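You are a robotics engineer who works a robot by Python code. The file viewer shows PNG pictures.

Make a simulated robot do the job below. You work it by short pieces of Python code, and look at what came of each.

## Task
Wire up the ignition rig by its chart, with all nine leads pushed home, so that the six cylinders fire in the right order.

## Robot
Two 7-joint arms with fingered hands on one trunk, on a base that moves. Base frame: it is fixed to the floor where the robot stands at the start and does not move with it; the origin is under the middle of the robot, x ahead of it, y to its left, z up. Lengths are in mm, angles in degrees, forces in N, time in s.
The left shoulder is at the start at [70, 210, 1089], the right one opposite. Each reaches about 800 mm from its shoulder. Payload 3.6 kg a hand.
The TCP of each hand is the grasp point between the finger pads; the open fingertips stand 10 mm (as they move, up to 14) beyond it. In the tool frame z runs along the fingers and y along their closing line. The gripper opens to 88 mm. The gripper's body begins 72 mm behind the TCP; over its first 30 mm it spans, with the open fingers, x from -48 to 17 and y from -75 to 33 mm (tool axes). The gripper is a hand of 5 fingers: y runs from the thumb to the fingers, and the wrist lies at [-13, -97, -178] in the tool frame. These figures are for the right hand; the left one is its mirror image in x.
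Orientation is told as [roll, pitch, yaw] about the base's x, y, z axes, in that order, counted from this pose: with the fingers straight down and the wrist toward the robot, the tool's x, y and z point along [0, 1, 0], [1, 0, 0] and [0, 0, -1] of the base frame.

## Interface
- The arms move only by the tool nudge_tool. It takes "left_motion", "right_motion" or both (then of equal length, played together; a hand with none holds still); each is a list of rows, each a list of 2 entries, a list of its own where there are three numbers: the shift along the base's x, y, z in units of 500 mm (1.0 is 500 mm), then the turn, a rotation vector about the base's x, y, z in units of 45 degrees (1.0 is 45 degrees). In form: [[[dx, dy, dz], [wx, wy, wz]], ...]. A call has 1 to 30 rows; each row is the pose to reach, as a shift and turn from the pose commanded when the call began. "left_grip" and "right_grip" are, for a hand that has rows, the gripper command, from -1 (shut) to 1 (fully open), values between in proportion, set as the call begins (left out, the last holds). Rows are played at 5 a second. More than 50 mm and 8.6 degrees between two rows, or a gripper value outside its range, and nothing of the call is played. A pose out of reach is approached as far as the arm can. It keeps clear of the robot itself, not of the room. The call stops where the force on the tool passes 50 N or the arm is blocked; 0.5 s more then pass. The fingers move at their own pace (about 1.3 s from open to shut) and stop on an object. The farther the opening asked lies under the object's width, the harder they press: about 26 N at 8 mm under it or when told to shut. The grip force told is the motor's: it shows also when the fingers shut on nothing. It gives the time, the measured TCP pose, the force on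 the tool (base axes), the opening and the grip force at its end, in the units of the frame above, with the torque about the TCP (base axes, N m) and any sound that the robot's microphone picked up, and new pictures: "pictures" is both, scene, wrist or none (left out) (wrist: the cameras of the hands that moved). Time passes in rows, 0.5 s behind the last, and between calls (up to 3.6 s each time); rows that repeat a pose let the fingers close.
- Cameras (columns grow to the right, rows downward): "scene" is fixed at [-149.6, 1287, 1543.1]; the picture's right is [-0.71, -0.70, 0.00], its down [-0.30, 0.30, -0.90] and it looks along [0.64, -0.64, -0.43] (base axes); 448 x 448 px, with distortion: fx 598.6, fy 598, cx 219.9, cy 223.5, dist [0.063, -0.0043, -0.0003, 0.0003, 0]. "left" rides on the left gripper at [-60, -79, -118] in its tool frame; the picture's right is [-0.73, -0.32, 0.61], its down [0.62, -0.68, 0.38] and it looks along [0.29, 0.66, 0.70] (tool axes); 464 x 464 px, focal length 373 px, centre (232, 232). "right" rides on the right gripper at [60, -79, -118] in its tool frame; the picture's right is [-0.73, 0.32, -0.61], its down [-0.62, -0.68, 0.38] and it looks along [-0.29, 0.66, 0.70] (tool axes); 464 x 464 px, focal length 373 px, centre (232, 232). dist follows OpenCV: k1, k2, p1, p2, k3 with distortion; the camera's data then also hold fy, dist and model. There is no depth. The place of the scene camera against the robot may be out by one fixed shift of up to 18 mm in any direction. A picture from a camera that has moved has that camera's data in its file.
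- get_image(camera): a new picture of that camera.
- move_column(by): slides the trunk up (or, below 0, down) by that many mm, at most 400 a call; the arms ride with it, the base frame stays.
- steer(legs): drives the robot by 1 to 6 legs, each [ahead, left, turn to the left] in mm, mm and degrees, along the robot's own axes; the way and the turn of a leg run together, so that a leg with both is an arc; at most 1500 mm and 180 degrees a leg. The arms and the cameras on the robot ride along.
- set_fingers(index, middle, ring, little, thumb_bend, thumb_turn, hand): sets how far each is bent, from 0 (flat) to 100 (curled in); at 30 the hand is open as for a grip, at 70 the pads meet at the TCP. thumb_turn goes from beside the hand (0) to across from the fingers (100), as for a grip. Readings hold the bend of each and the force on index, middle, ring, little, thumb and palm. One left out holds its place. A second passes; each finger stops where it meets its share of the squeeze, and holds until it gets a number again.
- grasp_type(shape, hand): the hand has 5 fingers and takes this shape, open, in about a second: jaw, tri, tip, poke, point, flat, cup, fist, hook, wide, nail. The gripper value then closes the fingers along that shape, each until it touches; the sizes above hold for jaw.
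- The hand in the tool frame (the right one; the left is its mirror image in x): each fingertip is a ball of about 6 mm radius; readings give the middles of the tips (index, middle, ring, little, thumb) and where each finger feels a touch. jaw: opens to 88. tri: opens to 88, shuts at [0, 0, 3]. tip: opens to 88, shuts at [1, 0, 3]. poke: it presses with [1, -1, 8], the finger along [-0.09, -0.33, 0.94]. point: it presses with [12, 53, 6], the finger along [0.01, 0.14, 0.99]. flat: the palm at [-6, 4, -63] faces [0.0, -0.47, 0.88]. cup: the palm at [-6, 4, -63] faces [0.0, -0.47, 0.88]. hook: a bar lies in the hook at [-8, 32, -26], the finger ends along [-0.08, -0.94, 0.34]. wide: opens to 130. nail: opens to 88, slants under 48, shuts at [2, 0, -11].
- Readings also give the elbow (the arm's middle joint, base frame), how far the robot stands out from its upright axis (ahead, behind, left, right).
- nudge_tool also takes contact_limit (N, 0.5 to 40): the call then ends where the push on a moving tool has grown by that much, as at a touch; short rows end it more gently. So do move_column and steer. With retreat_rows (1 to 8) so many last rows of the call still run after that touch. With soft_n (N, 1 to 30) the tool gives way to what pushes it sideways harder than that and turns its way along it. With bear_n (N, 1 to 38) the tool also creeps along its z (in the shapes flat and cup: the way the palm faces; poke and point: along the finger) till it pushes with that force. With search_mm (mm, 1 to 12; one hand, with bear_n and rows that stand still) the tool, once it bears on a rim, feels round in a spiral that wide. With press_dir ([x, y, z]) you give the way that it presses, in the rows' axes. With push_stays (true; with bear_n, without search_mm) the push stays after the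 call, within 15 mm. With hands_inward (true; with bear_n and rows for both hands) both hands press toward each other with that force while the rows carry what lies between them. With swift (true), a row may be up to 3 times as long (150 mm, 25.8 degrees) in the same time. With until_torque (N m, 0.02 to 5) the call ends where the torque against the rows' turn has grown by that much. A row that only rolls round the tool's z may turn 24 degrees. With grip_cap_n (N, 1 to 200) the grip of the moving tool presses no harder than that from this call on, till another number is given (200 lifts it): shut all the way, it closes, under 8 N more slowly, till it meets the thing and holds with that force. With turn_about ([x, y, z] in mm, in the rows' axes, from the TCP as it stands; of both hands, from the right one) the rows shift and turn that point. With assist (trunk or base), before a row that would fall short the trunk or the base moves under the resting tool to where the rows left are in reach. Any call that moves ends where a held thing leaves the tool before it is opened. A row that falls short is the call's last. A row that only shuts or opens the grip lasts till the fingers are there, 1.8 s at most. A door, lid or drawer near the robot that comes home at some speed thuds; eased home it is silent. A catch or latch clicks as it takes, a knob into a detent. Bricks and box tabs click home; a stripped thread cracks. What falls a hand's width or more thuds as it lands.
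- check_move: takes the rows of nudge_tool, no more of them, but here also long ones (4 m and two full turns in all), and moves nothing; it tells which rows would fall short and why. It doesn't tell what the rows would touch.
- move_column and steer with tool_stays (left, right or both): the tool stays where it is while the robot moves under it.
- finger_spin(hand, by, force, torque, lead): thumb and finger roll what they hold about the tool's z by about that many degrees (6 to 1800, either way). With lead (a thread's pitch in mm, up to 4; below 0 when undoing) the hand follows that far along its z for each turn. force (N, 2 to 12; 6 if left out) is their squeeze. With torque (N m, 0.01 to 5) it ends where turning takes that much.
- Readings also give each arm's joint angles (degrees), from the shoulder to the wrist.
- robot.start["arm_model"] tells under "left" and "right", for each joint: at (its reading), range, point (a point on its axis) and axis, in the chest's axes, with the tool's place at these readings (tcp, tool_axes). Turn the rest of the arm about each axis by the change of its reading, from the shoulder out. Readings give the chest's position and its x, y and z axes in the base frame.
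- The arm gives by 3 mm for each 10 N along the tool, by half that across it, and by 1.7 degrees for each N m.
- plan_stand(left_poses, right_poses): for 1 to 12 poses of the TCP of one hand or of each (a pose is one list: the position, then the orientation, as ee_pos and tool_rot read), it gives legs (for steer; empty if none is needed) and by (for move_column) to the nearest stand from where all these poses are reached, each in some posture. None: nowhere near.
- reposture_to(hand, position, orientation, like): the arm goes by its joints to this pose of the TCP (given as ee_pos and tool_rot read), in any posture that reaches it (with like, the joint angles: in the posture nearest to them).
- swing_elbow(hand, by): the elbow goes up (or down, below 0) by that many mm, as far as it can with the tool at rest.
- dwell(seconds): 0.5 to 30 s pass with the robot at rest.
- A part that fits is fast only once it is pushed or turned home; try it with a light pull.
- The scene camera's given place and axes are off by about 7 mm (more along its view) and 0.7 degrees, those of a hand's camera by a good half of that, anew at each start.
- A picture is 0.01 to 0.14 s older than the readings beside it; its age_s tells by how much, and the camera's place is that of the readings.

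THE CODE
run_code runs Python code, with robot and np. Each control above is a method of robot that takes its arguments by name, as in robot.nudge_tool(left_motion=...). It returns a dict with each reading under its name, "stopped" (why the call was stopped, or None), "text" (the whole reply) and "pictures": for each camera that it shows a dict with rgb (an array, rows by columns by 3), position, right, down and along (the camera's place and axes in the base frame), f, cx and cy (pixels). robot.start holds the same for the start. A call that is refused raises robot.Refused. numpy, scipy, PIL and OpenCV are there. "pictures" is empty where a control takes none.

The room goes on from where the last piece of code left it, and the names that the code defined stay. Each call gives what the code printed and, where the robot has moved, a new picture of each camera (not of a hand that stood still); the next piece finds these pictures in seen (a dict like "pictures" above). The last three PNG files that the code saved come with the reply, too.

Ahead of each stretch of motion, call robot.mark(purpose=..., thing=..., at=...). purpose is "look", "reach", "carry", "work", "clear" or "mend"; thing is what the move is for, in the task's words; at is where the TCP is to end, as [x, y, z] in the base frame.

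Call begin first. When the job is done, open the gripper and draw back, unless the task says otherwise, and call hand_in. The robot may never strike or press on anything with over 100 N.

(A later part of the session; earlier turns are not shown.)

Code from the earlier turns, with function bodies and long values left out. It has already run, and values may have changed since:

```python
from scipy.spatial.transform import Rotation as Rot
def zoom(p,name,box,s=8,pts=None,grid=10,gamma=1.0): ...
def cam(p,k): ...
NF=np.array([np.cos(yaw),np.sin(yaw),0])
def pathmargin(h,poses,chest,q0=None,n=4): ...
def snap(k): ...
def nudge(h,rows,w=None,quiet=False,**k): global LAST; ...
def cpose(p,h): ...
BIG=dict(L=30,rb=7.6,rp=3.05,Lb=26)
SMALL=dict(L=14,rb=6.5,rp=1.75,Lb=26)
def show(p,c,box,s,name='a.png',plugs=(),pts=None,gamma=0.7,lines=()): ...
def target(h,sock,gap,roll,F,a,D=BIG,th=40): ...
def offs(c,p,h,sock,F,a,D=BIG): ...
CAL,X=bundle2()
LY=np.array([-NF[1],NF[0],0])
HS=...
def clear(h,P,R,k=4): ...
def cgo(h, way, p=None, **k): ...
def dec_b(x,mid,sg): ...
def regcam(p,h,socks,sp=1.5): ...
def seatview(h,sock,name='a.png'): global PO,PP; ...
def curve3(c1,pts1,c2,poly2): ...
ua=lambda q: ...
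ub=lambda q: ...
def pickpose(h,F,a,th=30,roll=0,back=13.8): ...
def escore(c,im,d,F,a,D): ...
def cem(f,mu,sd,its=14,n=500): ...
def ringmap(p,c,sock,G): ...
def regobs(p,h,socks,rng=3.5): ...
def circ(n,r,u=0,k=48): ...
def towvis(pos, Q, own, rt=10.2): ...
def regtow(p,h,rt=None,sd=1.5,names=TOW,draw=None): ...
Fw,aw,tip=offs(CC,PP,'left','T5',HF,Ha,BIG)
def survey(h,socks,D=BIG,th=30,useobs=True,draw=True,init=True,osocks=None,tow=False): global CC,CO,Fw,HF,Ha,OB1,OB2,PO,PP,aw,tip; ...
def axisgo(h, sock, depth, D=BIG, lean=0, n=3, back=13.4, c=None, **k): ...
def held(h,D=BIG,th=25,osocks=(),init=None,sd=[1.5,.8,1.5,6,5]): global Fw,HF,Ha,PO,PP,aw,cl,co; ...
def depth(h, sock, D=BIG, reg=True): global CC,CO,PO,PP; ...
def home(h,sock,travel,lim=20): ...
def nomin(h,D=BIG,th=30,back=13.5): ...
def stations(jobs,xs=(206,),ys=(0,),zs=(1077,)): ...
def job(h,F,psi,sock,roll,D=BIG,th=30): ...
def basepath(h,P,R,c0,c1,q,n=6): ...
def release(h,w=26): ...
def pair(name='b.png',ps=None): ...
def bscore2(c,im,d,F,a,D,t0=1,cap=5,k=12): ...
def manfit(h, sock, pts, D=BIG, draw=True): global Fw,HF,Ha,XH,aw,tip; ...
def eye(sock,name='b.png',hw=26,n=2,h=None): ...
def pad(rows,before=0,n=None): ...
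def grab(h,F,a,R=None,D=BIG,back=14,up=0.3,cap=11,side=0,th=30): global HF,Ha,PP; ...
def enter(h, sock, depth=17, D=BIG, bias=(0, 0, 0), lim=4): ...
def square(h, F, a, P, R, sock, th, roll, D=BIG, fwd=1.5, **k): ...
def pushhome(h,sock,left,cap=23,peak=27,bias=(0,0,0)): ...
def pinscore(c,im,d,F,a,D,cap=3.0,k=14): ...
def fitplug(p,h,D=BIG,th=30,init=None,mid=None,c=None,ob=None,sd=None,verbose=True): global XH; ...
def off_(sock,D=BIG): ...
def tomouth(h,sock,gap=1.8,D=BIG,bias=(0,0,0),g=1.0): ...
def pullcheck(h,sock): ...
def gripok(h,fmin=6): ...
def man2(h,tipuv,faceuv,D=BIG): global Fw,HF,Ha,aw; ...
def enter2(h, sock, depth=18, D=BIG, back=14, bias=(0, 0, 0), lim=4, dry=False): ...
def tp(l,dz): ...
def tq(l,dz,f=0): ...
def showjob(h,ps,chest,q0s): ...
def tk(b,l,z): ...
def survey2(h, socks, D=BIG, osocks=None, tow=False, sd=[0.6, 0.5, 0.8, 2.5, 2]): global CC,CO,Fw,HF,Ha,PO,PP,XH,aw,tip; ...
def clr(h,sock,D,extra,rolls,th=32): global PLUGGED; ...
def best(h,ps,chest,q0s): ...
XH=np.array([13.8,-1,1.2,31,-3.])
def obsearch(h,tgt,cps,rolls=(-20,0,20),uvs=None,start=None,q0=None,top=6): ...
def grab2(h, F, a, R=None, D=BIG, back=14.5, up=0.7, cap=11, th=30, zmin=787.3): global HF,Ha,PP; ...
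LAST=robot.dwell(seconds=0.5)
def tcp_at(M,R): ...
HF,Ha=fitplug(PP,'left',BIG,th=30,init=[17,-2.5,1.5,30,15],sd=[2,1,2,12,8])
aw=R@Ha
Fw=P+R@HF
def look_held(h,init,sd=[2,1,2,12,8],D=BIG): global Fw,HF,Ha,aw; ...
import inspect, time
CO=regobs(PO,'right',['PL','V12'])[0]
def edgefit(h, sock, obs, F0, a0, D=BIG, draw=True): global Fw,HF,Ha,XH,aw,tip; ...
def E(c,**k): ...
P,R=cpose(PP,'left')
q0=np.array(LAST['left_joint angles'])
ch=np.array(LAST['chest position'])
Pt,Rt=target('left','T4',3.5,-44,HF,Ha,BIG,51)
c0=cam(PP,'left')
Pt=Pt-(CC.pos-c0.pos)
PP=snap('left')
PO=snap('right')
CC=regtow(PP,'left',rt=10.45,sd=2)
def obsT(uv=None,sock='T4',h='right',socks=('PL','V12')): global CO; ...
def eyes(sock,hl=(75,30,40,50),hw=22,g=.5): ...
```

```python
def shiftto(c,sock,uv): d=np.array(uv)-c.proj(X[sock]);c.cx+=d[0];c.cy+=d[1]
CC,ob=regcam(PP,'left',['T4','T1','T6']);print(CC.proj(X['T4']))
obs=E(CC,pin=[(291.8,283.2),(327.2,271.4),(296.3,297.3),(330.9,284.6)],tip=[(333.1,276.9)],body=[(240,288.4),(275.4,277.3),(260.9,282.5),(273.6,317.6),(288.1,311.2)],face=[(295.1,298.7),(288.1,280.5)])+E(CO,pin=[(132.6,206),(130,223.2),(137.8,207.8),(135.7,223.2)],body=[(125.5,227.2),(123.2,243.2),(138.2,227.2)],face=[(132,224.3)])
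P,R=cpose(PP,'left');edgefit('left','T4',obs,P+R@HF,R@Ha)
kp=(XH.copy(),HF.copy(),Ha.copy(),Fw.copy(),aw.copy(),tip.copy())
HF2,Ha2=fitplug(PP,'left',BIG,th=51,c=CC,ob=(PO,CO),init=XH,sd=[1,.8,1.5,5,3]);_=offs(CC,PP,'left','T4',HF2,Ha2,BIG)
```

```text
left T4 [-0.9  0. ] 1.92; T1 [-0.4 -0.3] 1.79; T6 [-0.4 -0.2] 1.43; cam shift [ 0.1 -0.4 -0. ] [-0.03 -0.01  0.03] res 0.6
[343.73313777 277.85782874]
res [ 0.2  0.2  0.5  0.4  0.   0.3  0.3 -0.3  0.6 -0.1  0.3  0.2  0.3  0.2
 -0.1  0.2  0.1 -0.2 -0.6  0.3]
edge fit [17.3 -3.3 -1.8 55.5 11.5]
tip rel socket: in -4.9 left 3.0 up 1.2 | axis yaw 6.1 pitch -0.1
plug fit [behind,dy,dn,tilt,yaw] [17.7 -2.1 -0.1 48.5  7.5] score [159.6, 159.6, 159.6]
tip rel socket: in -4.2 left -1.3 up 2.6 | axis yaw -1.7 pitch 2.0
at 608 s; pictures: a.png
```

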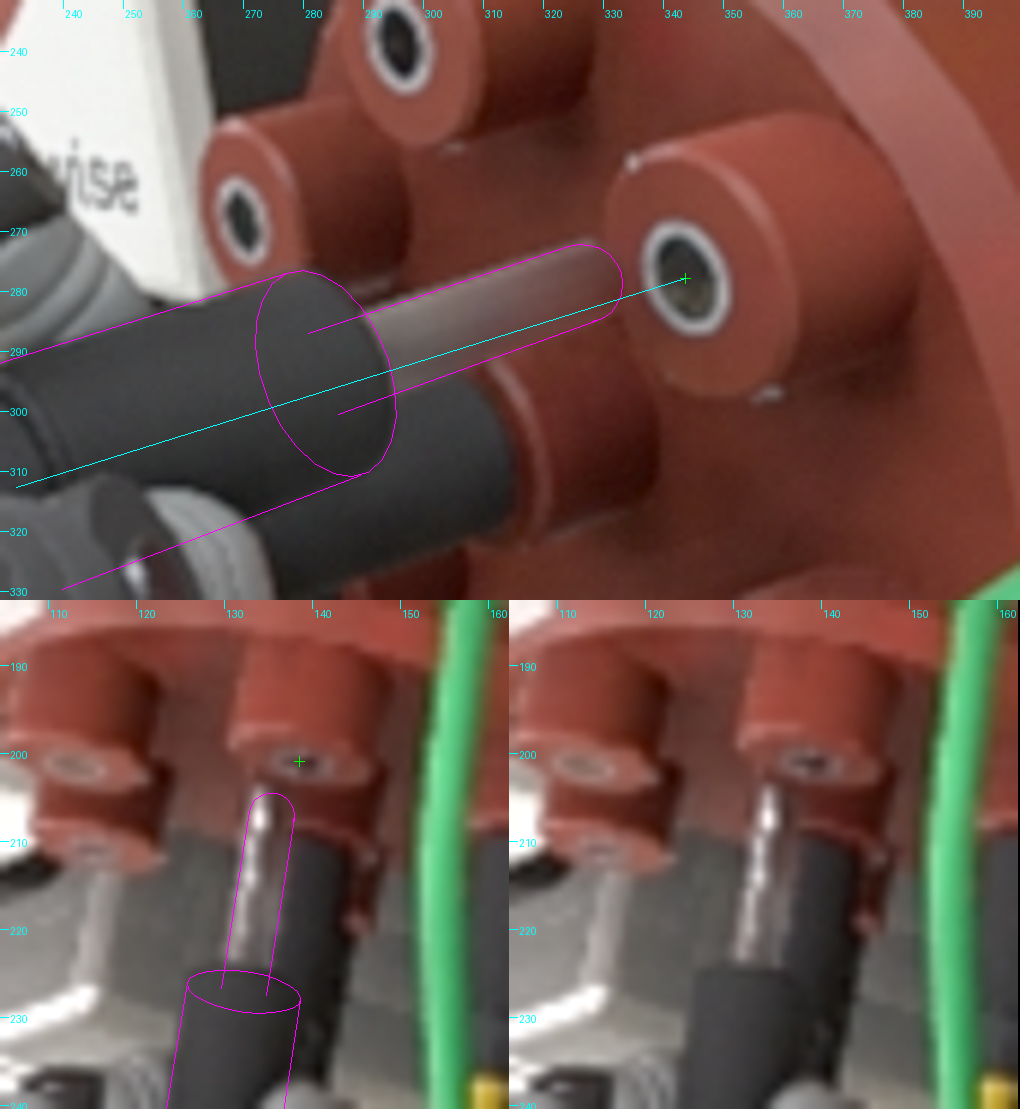

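```python
src=inspect.getsource(edgefit)
src=src.replace("D=BIG,draw=True):","D=BIG,draw=True,pinch=.5):").replace("    def res(x):","    c0=cam(PP,h);P,R=cpose(PP,h);T=CC.R@c0.R.T;P=CC.pos+T@(P-c0.pos);R=T@R\n    tc=np.array([t for t in LAST[h+'_touch'] if isinstance(t,(list,tuple))],float);Mw=P+R@((tc[0]+tc[-1])/2)\n    def res(x):").replace("return np.r_[out,x[:3]/15,x[3:]/.5]","v=Mw-F;v=R.T@(v-a*(v@a))\n        return np.r_[out,v*np.array([.5,1,.5])*.4/pinch,x[:3]/15,x[3:]/.5]")
import linecache
def defsrc(s,name):
    fn='<def_%s>'%name;linecache.cache[fn]=(len(s),None,s.splitlines(True),fn);exec(compile(s,fn,'exec'),globals())
print(LAST['left_touch'])
defsrc(src,'edgefit')
edgefit('left','T4',obs,P+R@HF,R@Ha)
zoom(PP,'b.png',(300,258,356,300),22,gamma=.7,grid=5)
```

```text
[[-0.7, 6.2, 3.7], None, None, None, [0.5, -10.7, 2.1]]
res [ 0.3  0.3  0.5  0.3 -0.   0.4  0.5 -0.1  0.8  0.   0.2  0.2  0.3  0.1
  0.   0.3 -0.  -0.4 -0.4  0.1  0.3  0.2  0.2]
edge fit [18.1 -2.6 -0.6 55.  11.2]
tip rel socket: in -4.0 left 3.9 up 0.9 | axis yaw 5.5 pitch -0.0
at 608 s; pictures: a.png, b.png
```

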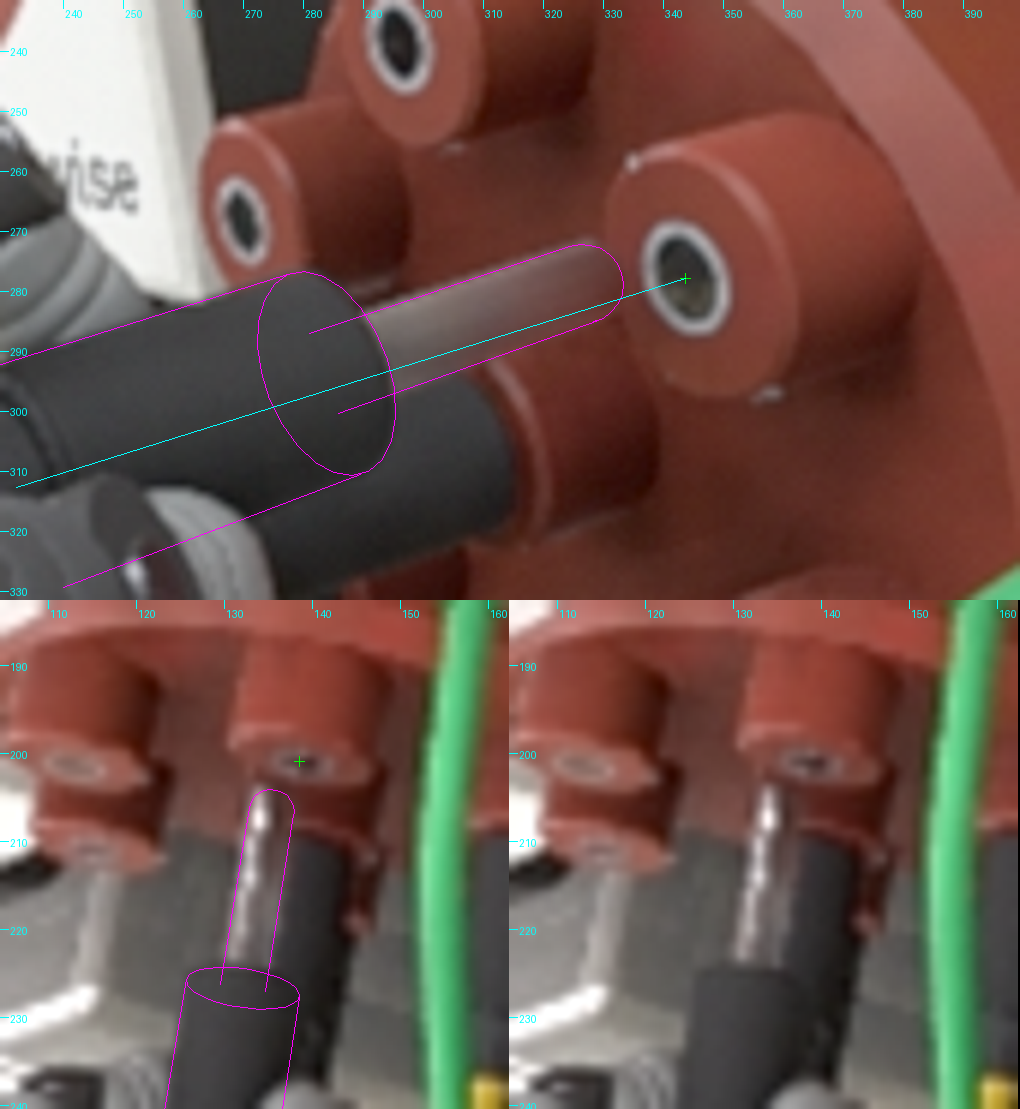

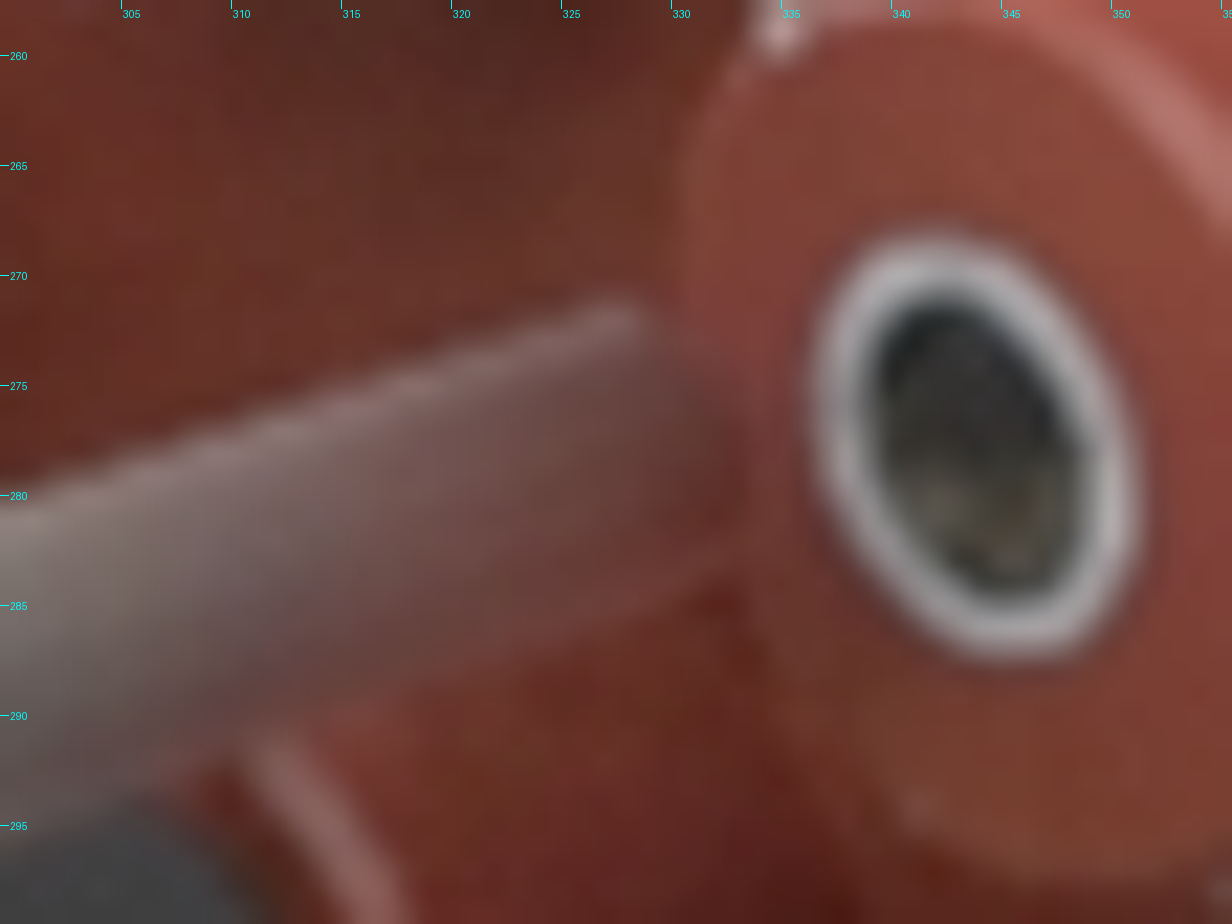

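```python
robot.mark(purpose='work',thing='plug of lead 4 into tower 4',at=(X['T4']-NF*30).round().tolist())
enter2('left','T4',19,BIG,back=18,bias=LY*.9+np.array([0,0,-.3]),lim=6)
seatview('left','T4');pair('b.png')
```

```text
stop: stopped in row 8 (left hand): the force on the tool changed by as much as was asked; the commanded pose now lies on the row's line, as far along as the tool got | t 610.5 pos [829.6, 247.7, 925.4] rot [-44.0, -43.4, 77.6] F [-5.1, -2.1, -1.3] T [-0.05, -0.06, 0.05] w 5.3 gf 10.7
  J [31.5, 54.3, -43.5, 64.3, -42.6, -47.0, 144.9] tips [-1.5, 7.7, 4.2] [2.4, -13.7, 2.7] ff [11.7, 0.0, 0.0, 0.0, 13.5, 0.0]
  > left_touch: [[-2.6, 4.9, 3.9], -, -, -, [2.2, -10.4, 2.1]]
  > left joints allow a turn about the tool's z of: [60.0, -190.0]
  > stopped in row 8 (left hand): the force on the tool changed by as much as was asked; the commanded pose now lies on the row's line, as far along as the tool got
at 611 s; pictures: scene, left, a.png, b.png
```

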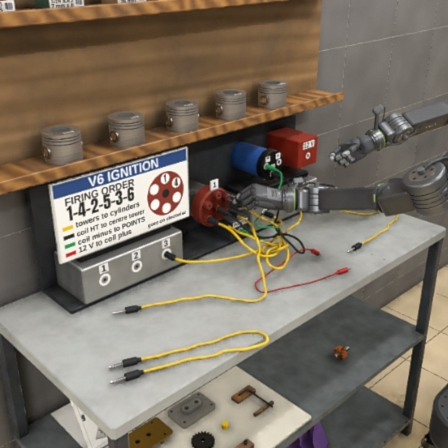

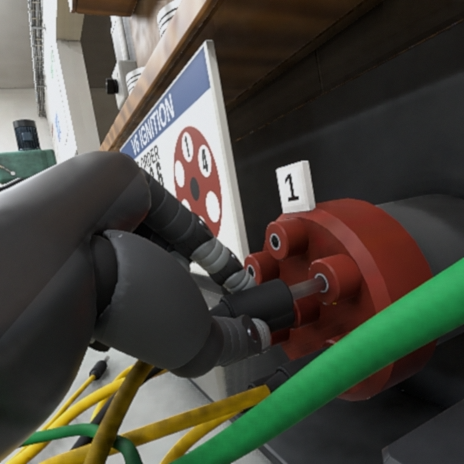

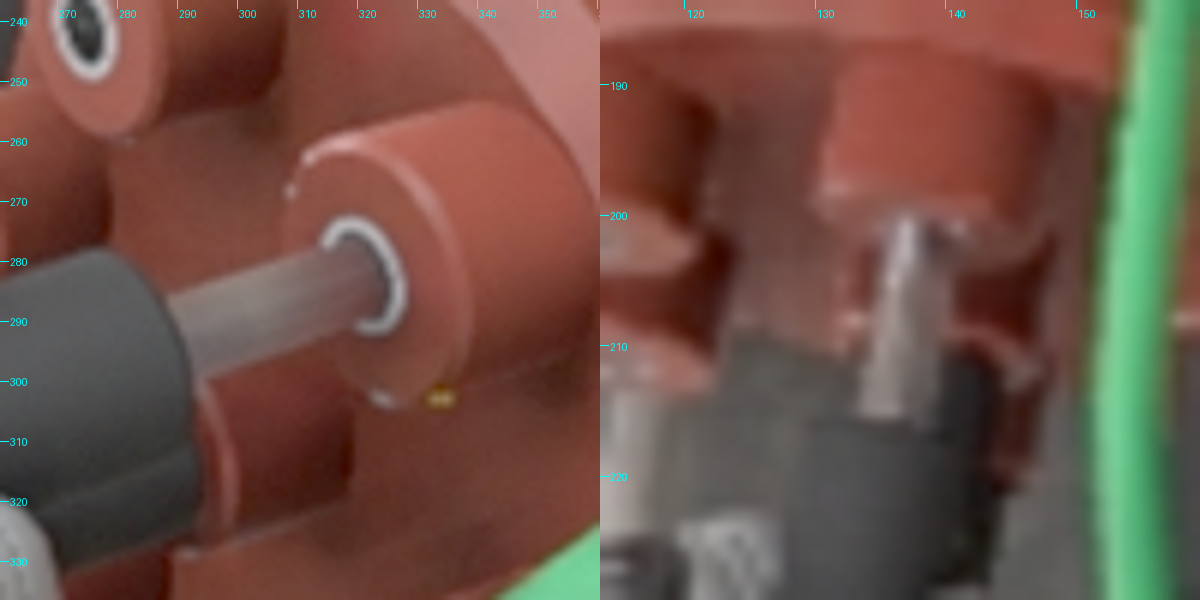

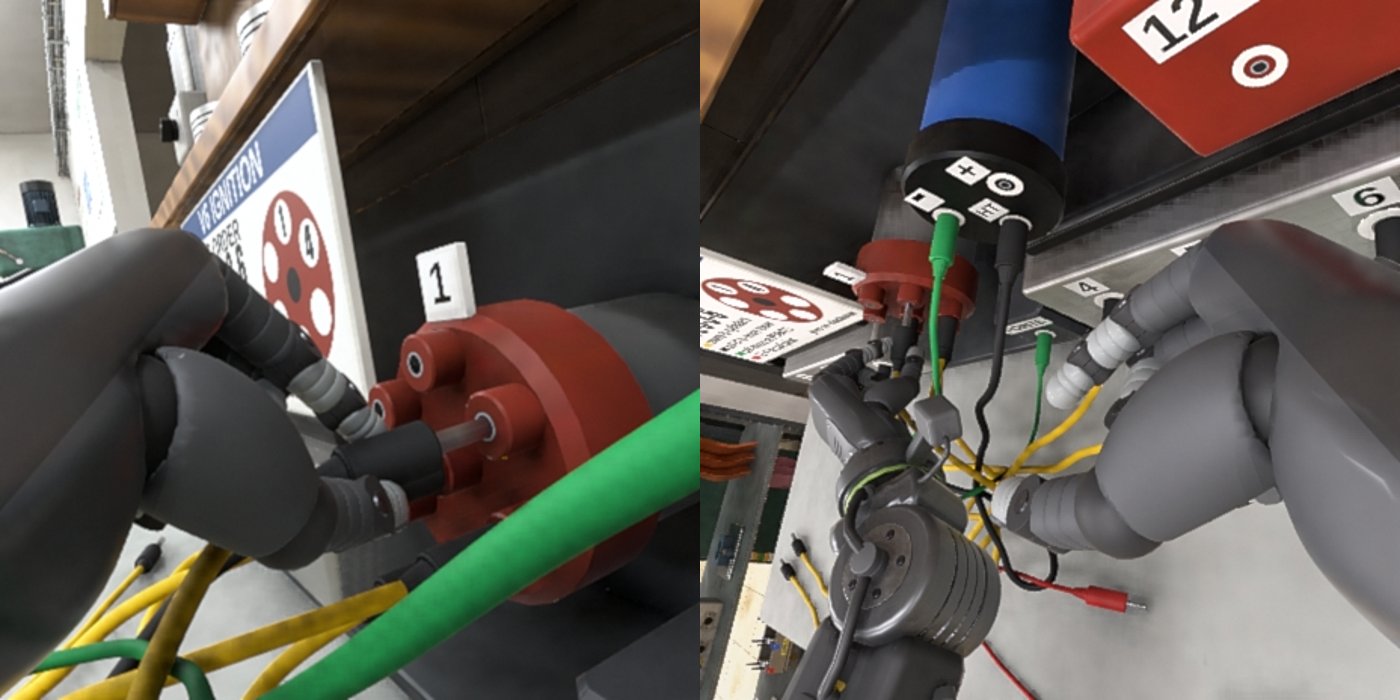

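```python
F,a,P,R=depth('left','T4',BIG,d0=8,sd=2)
print(F,a,P)
CC,ob=regcam(PP,'left',['T1','T6']);obsT((138.6,200.9))
q=CC.proj(X['T4']);show(PP,CC,(q[0]-100,q[1]-30,q[0]+25,q[1]+60),9,'b.png',plugs=[(X['T4']-NF*22,NF,BIG)],gamma=.5)
q=CO.proj(X['T4']-NF*25);show(PO,CO,(q[0]-22,q[1]-30,q[0]+22,q[1]+30),15,'c.png',plugs=[(X['T4']-NF*22,NF,BIG)])
```

```text
right joint shift [1.5 1.4] {'T4': np.float64(0.35)}
left T4 [-4.2  0.1] 1.34; cam shift [ 1.3 -1.2 -0.2] [-0.01 -0.   -0.03] res 0.1
depth 8.3 yaw 1.5 pitch 0.8
body centre in tool [-2.5 -3.   4. ] axis [-0.61  0.16  0.77]
[848.00781747 245.7926108  924.35933993] [ 0.99980526 -0.0147395   0.01312232] [830.28315966 248.33692033 927.0453427 ]
left T1 [-3.5 -0.3] 1.74; T6 [-3.  -0.6] 1.15; cam shift [ 1.1 -1.3 -0.4] [-0.03  0.   -0.03] res 0.5
right joint shift [ 0.3  -0.45] {'PL': np.float64(2.63), 'V12': np.float64(0.71)}
at 611 s; pictures: a.png, b.png, c.png
```

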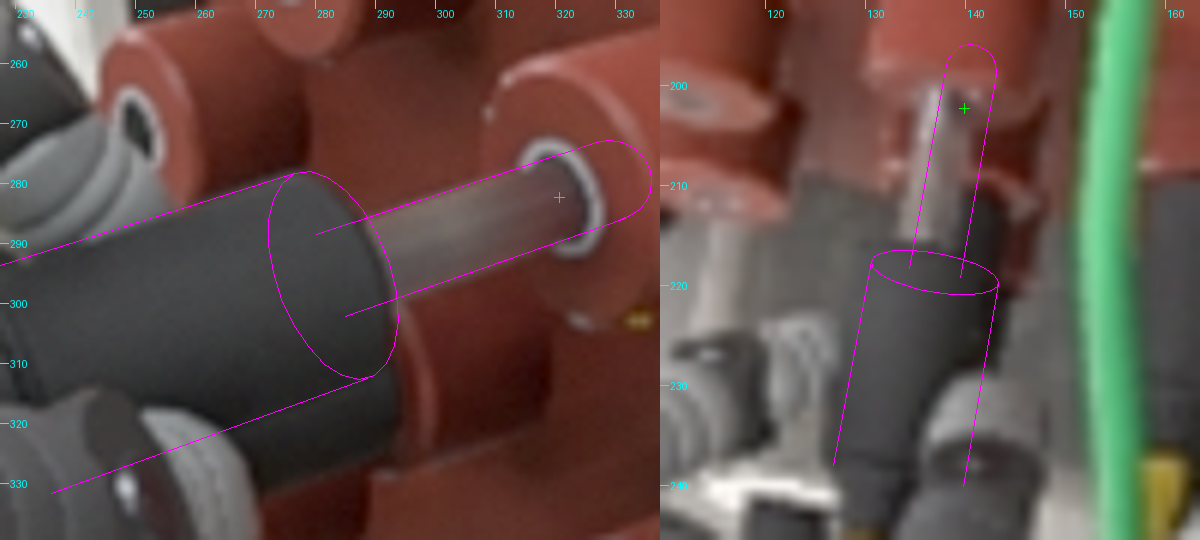

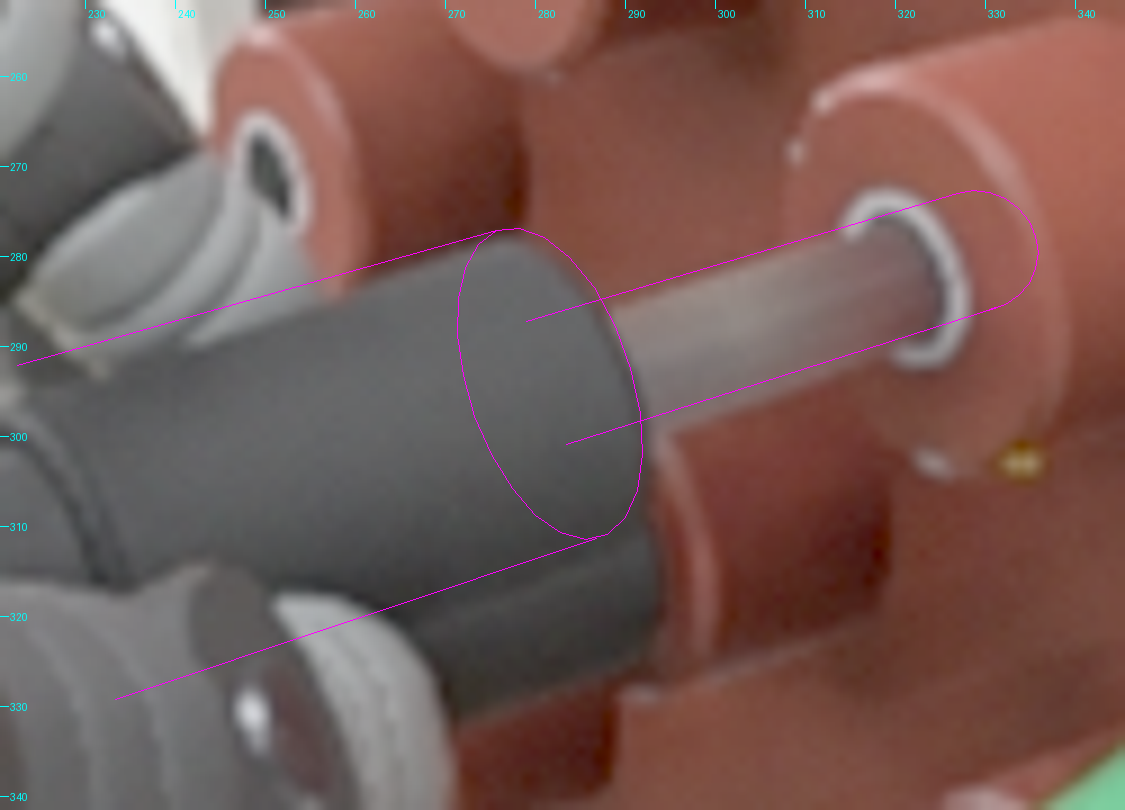

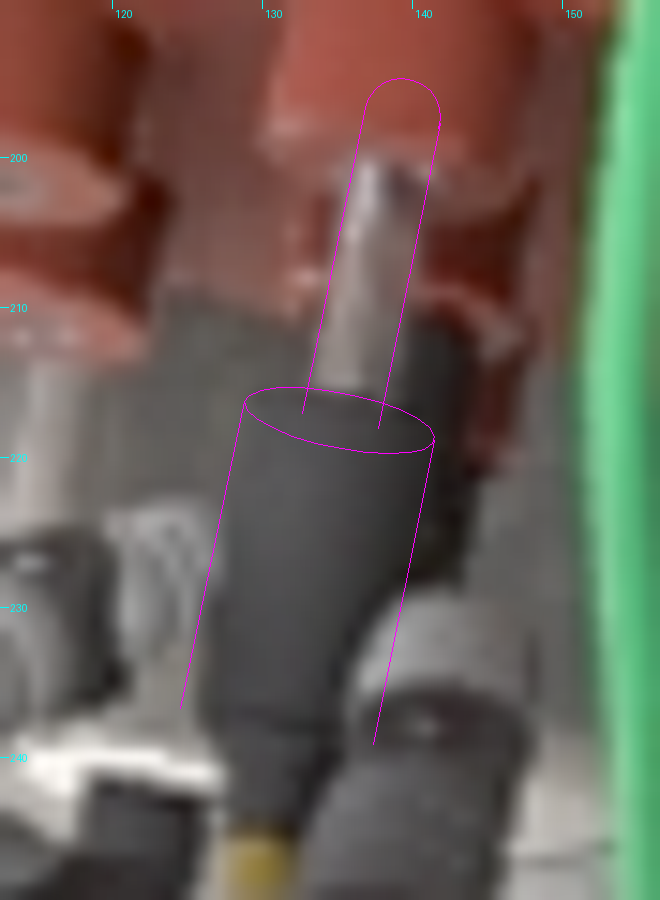

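```python
d0=np.array([0,0,1.2])+LY*.8
rows=[[(d0/500).tolist(),[0,0,0]]]+[[((d0+NF*k)/500).tolist(),[0,0,0]] for k in (3,7,11)]
nudge('left',rows,contact_limit=7)
F,a,P,R=depth('left','T4',BIG,d0=18,sd=4);pair('b.png')
```

```text
stop: stopped in row 4 (left hand): the force on the tool changed by as much as was asked; the commanded pose now lies on the row's line, as far along as the tool got | t 611.9 pos [834.0, 248.6, 927.2] rot [-43.9, -43.5, 77.3] F [-1.1, -4.8, -2.1] T [-0.07, 0.02, 0.0] w 5.2 gf 11.4
  J [31.8, 53.9, -43.1, 63.6, -42.9, -46.3, 144.8] tips [-0.7, 8.5, 4.0] [2.4, -13.7, 2.7] ff [9.0, 0.0, 0.1, 0.0, 13.1, 0.0]
  > left_touch: [[-0.7, 4.0, 3.8], -, -, -, [2.1, -10.8, 3.3]]
  > left joints allow a turn about the tool's z of: [60.0, -180.0]
  > stopped in row 4 (left hand): the force on the tool changed by as much as was asked; the commanded pose now lies on the row's line, as far along as the tool got
right joint shift [1.35 0.9 ] {'T4': np.float64(0.37)}
left T4 [-2.7 -1.3] 1.33; cam shift [ 0.7 -0.8 -0.7] [-0.01  0.   -0.02] res 0.1
depth 15.4 yaw 2.5 pitch -0.2
body centre in tool [-5.9 -2.9  7. ] axis [-0.59  0.16  0.79]
at 612 s; pictures: scene, a.png, b.png
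```

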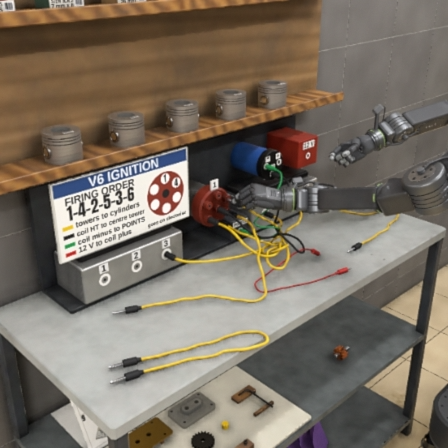

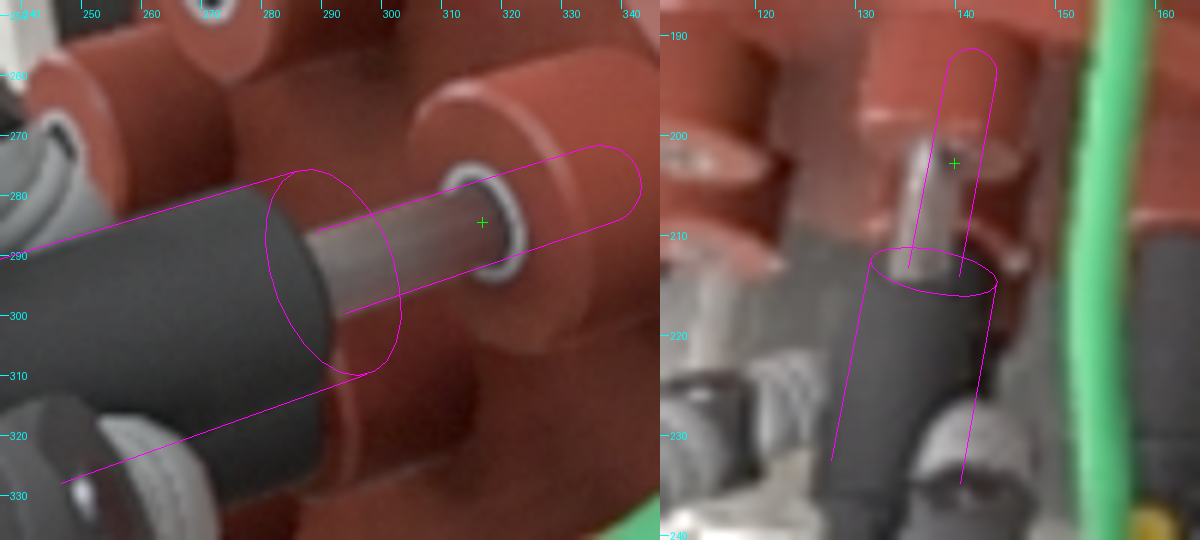

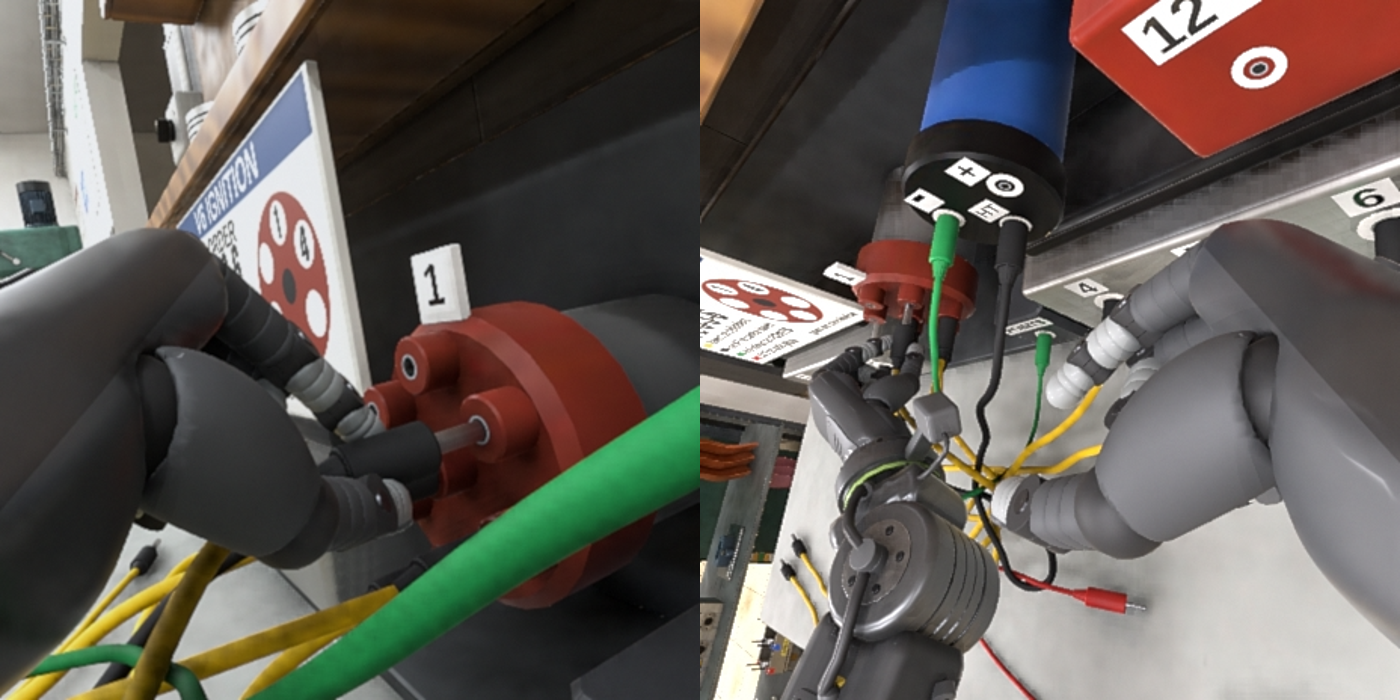

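```python
def over(h,sock,d,socks,osocks,D=BIG,fresh=True,tow=False):
    global PP,PO,CC,CO
    ho='right' if h=='left' else 'left'
    if fresh: PP=snap(h);PO=snap(ho)
    CC=regtow(PP,h,rt=10.45,sd=2) if tow else regcam(PP,h,socks)[0]
    CO=regobs(PO,ho,osocks)[0]
    if sock=='T4': CO.cx-=.75;CO.cy+=.6
    pl=[(X[sock]-NF*(D['L']-d),NF,D)]
    q=CC.proj(X[sock]-NF*25);show(PP,CC,(q[0]-62,q[1]-45,q[0]+62,q[1]+45),9,'b.png',plugs=pl,gamma=.5)
    q=CO.proj(X[sock]-NF*25);hw=int(np.clip(30*373/np.linalg.norm(X[sock]-CO.pos),22,70));show(PO,CO,(q[0]-hw,q[1]-hw*1.3,q[0]+hw,q[1]+hw*1.3),340/hw,'c.png',plugs=pl)
over('left','T4',10.5,['T1','T4'],['PL','V12'])
```

```text
left T1 [-2.1 -1.7] 1.72; T4 [-2.7 -1.4] 1.31; cam shift [ 1.  -0.4 -0.8] [-0.05 -0.01  0.01] res 0.8
right joint shift [-0.15 -0.75] {'PL': np.float64(2.62), 'V12': np.float64(0.73)}
at 612 s; pictures: b.png, c.png
```

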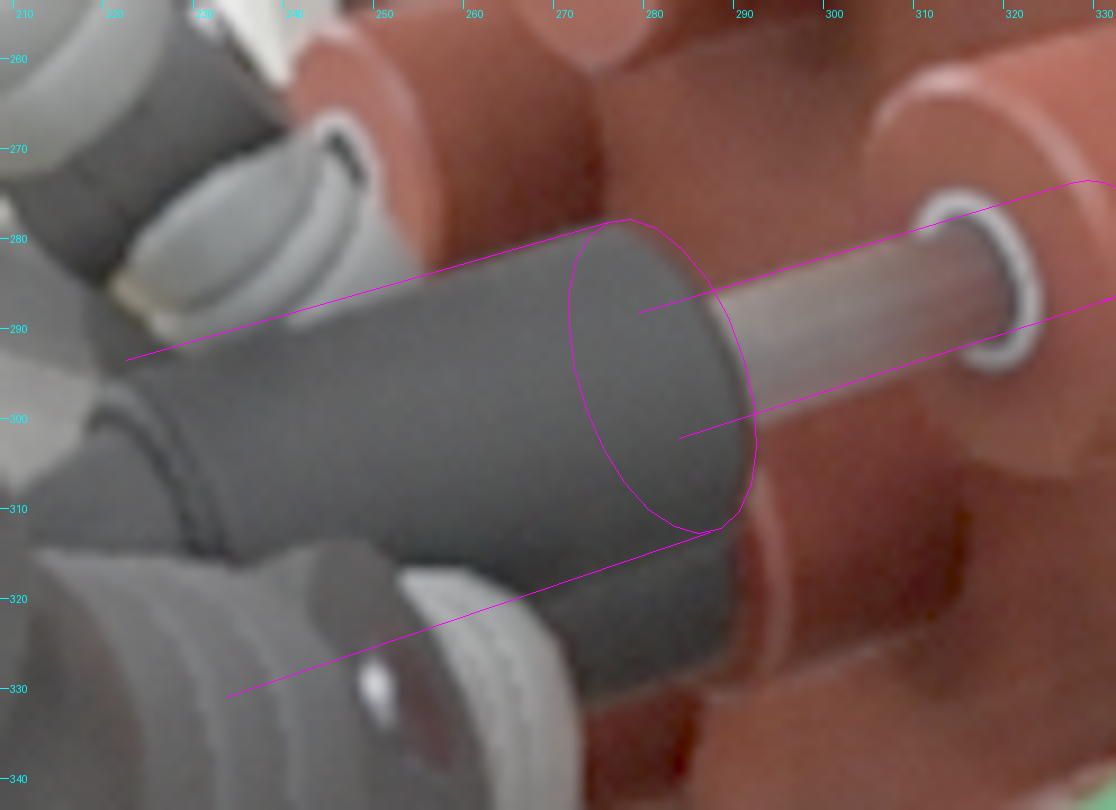

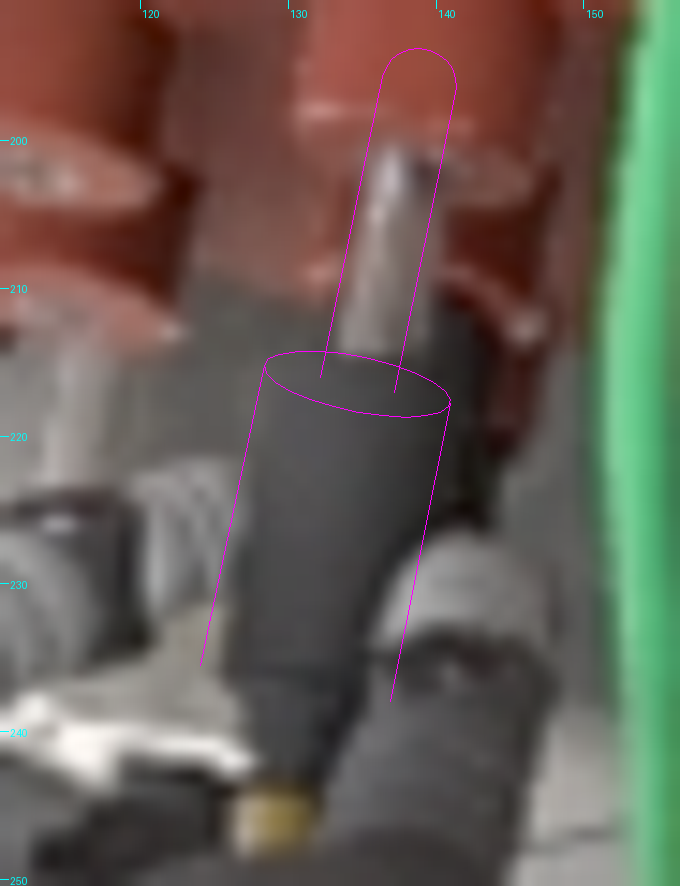

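```python
d0=LY*.6
rows=[[((d0*min(1,k/4)+NF*k)/500).tolist(),[0,0,0]] for k in (2,4,7,10)]
nudge('left',rows,w=0,grip_cap_n=15,contact_limit=10)
over('left','T4',19,['T1','T4'],['PL','V12'])
```

```text
stop: stopped in row 4 (left hand): the force on the tool changed by as much as was asked; the commanded pose now lies on the row's line, as far along as the tool got | t 613.4 pos [835.2, 249.8, 925.4] rot [-43.9, -43.5, 77.3] F [-6.9, -3.2, -1.4] T [-0.02, 0.0, 0.03] w 5.2 gf 15.4
  J [32.3, 53.2, -42.9, 62.6, -43.3, -45.9, 144.5] tips [-0.8, 7.1, 4.0] [2.4, -13.7, 2.7] ff [14.4, 0.1, 0.0, 0.0, 17.6, 0.0]
  > left_touch: [[-0.8, 5.5, 3.4], -, -, -, [2.2, -10.6, 3.5]]
  > left joints allow a turn about the tool's z of: [60.0, -170.0]
  > stopped in row 4 (left hand): the force on the tool changed by as much as was asked; the commanded pose now lies on the row's line, as far along as the tool got
left T1 [-2.2 -0.1] 1.74; T4 [-2.9  0.1] 1.29; cam shift [ 0.9 -0.8 -0.1] [-0.02 -0.01 -0.01] res 0.3
right joint shift [-1.35 -2.05] {'PL': np.float64(2.63), 'V12': np.float64(0.59)}
at 613 s; pictures: scene, b.png, c.png
```

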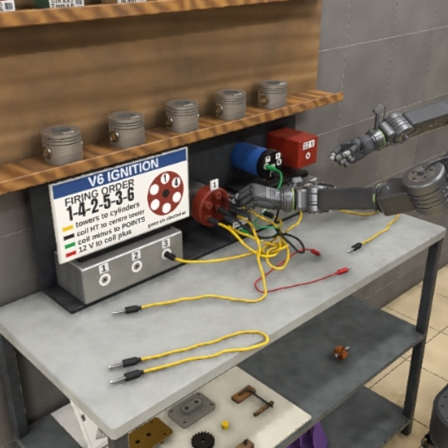

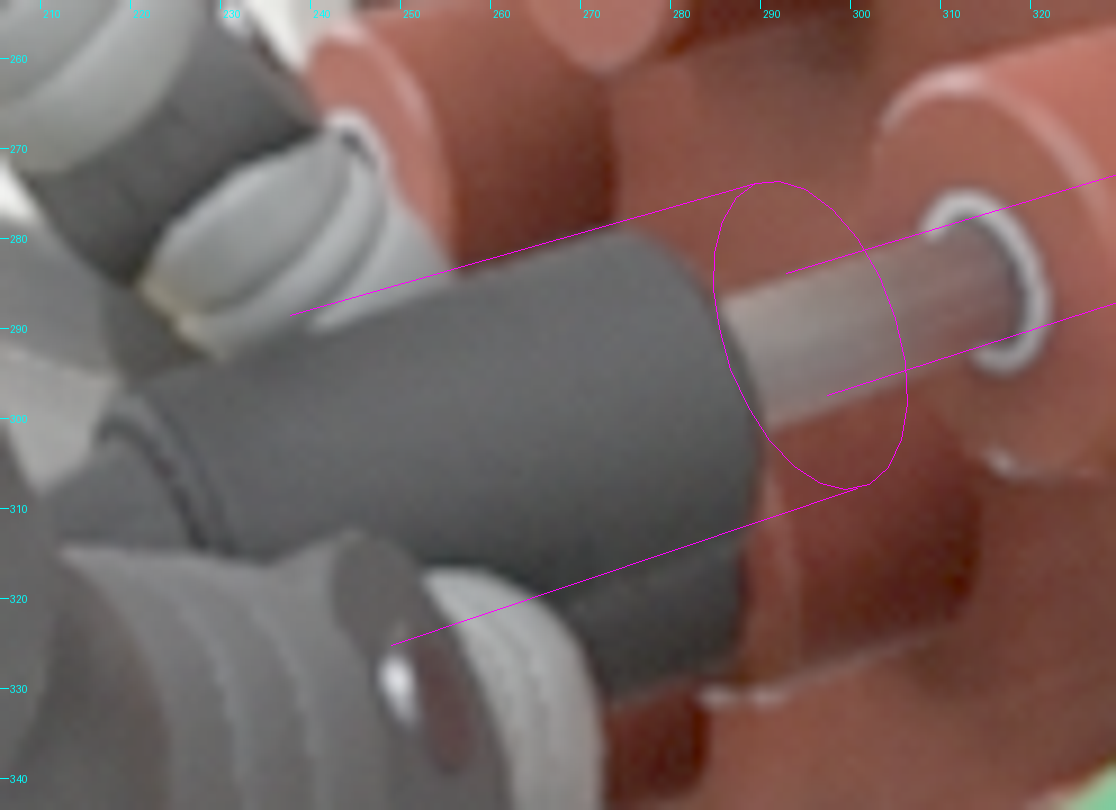

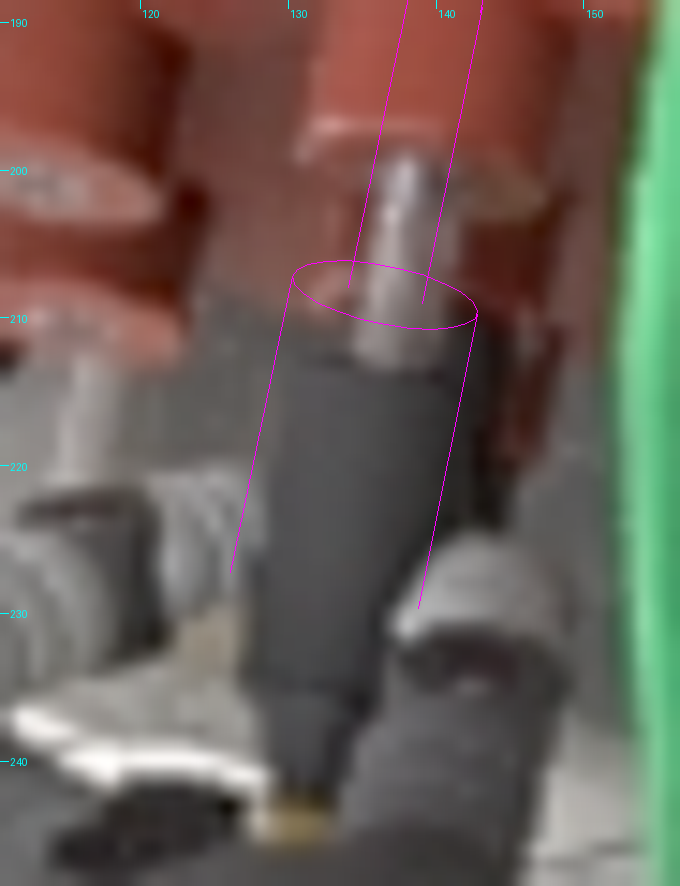

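```python
pl=[(X[s],NF,BIG) for s in ('T2','HT')]+[(X['MI'],NF,SMALL)]+[(X['T4']-NF*19.7,NF,BIG)]
def towl(n): return [circ(n,10.45)[0],circ(n,4.6)[0]]
q=CO.proj(X['T4']);show(PO,CO,(q[0]-40,q[1]-20,q[0]+40,q[1]+55),14,'a.png',plugs=pl,lines=sum([towl(n) for n in('T1','T4','T2','T6')],[]))
zoom(PO,'c.png',(q[0]-40,q[1]-20,q[0]+40,q[1]+55),14,gamma=.7)
q=CC.proj(X['T4']);show(PP,CC,(q[0]-110,q[1]-60,q[0]+50,q[1]+70),8,'b.png',plugs=pl[-1:]+[(X['TC'],NF,BIG)],lines=sum([towl(n) for n in('T1','T4','TC','T6')],[]),gamma=.5)
c0=cam(PP,'left');P,R=cpose(PP,'left');T=CC.R@c0.R.T;P=CC.pos+T@(P-c0.pos);R=T@R
M=P+R@np.array([.7,-2.55,3.45]);e=M-X['T4'];print('pinch rel',e@NF,e@LY,e[2],CO.pos,CC.pos)
```

```text
pinch rel -32.9967206126134 2.3679838205076362 -1.7400701539479542 [ 691.56048979 -153.99154056 1116.83960465] [762.29845469 115.61543722 964.21794739]
at 613 s; pictures: a.png, c.png, b.png
```

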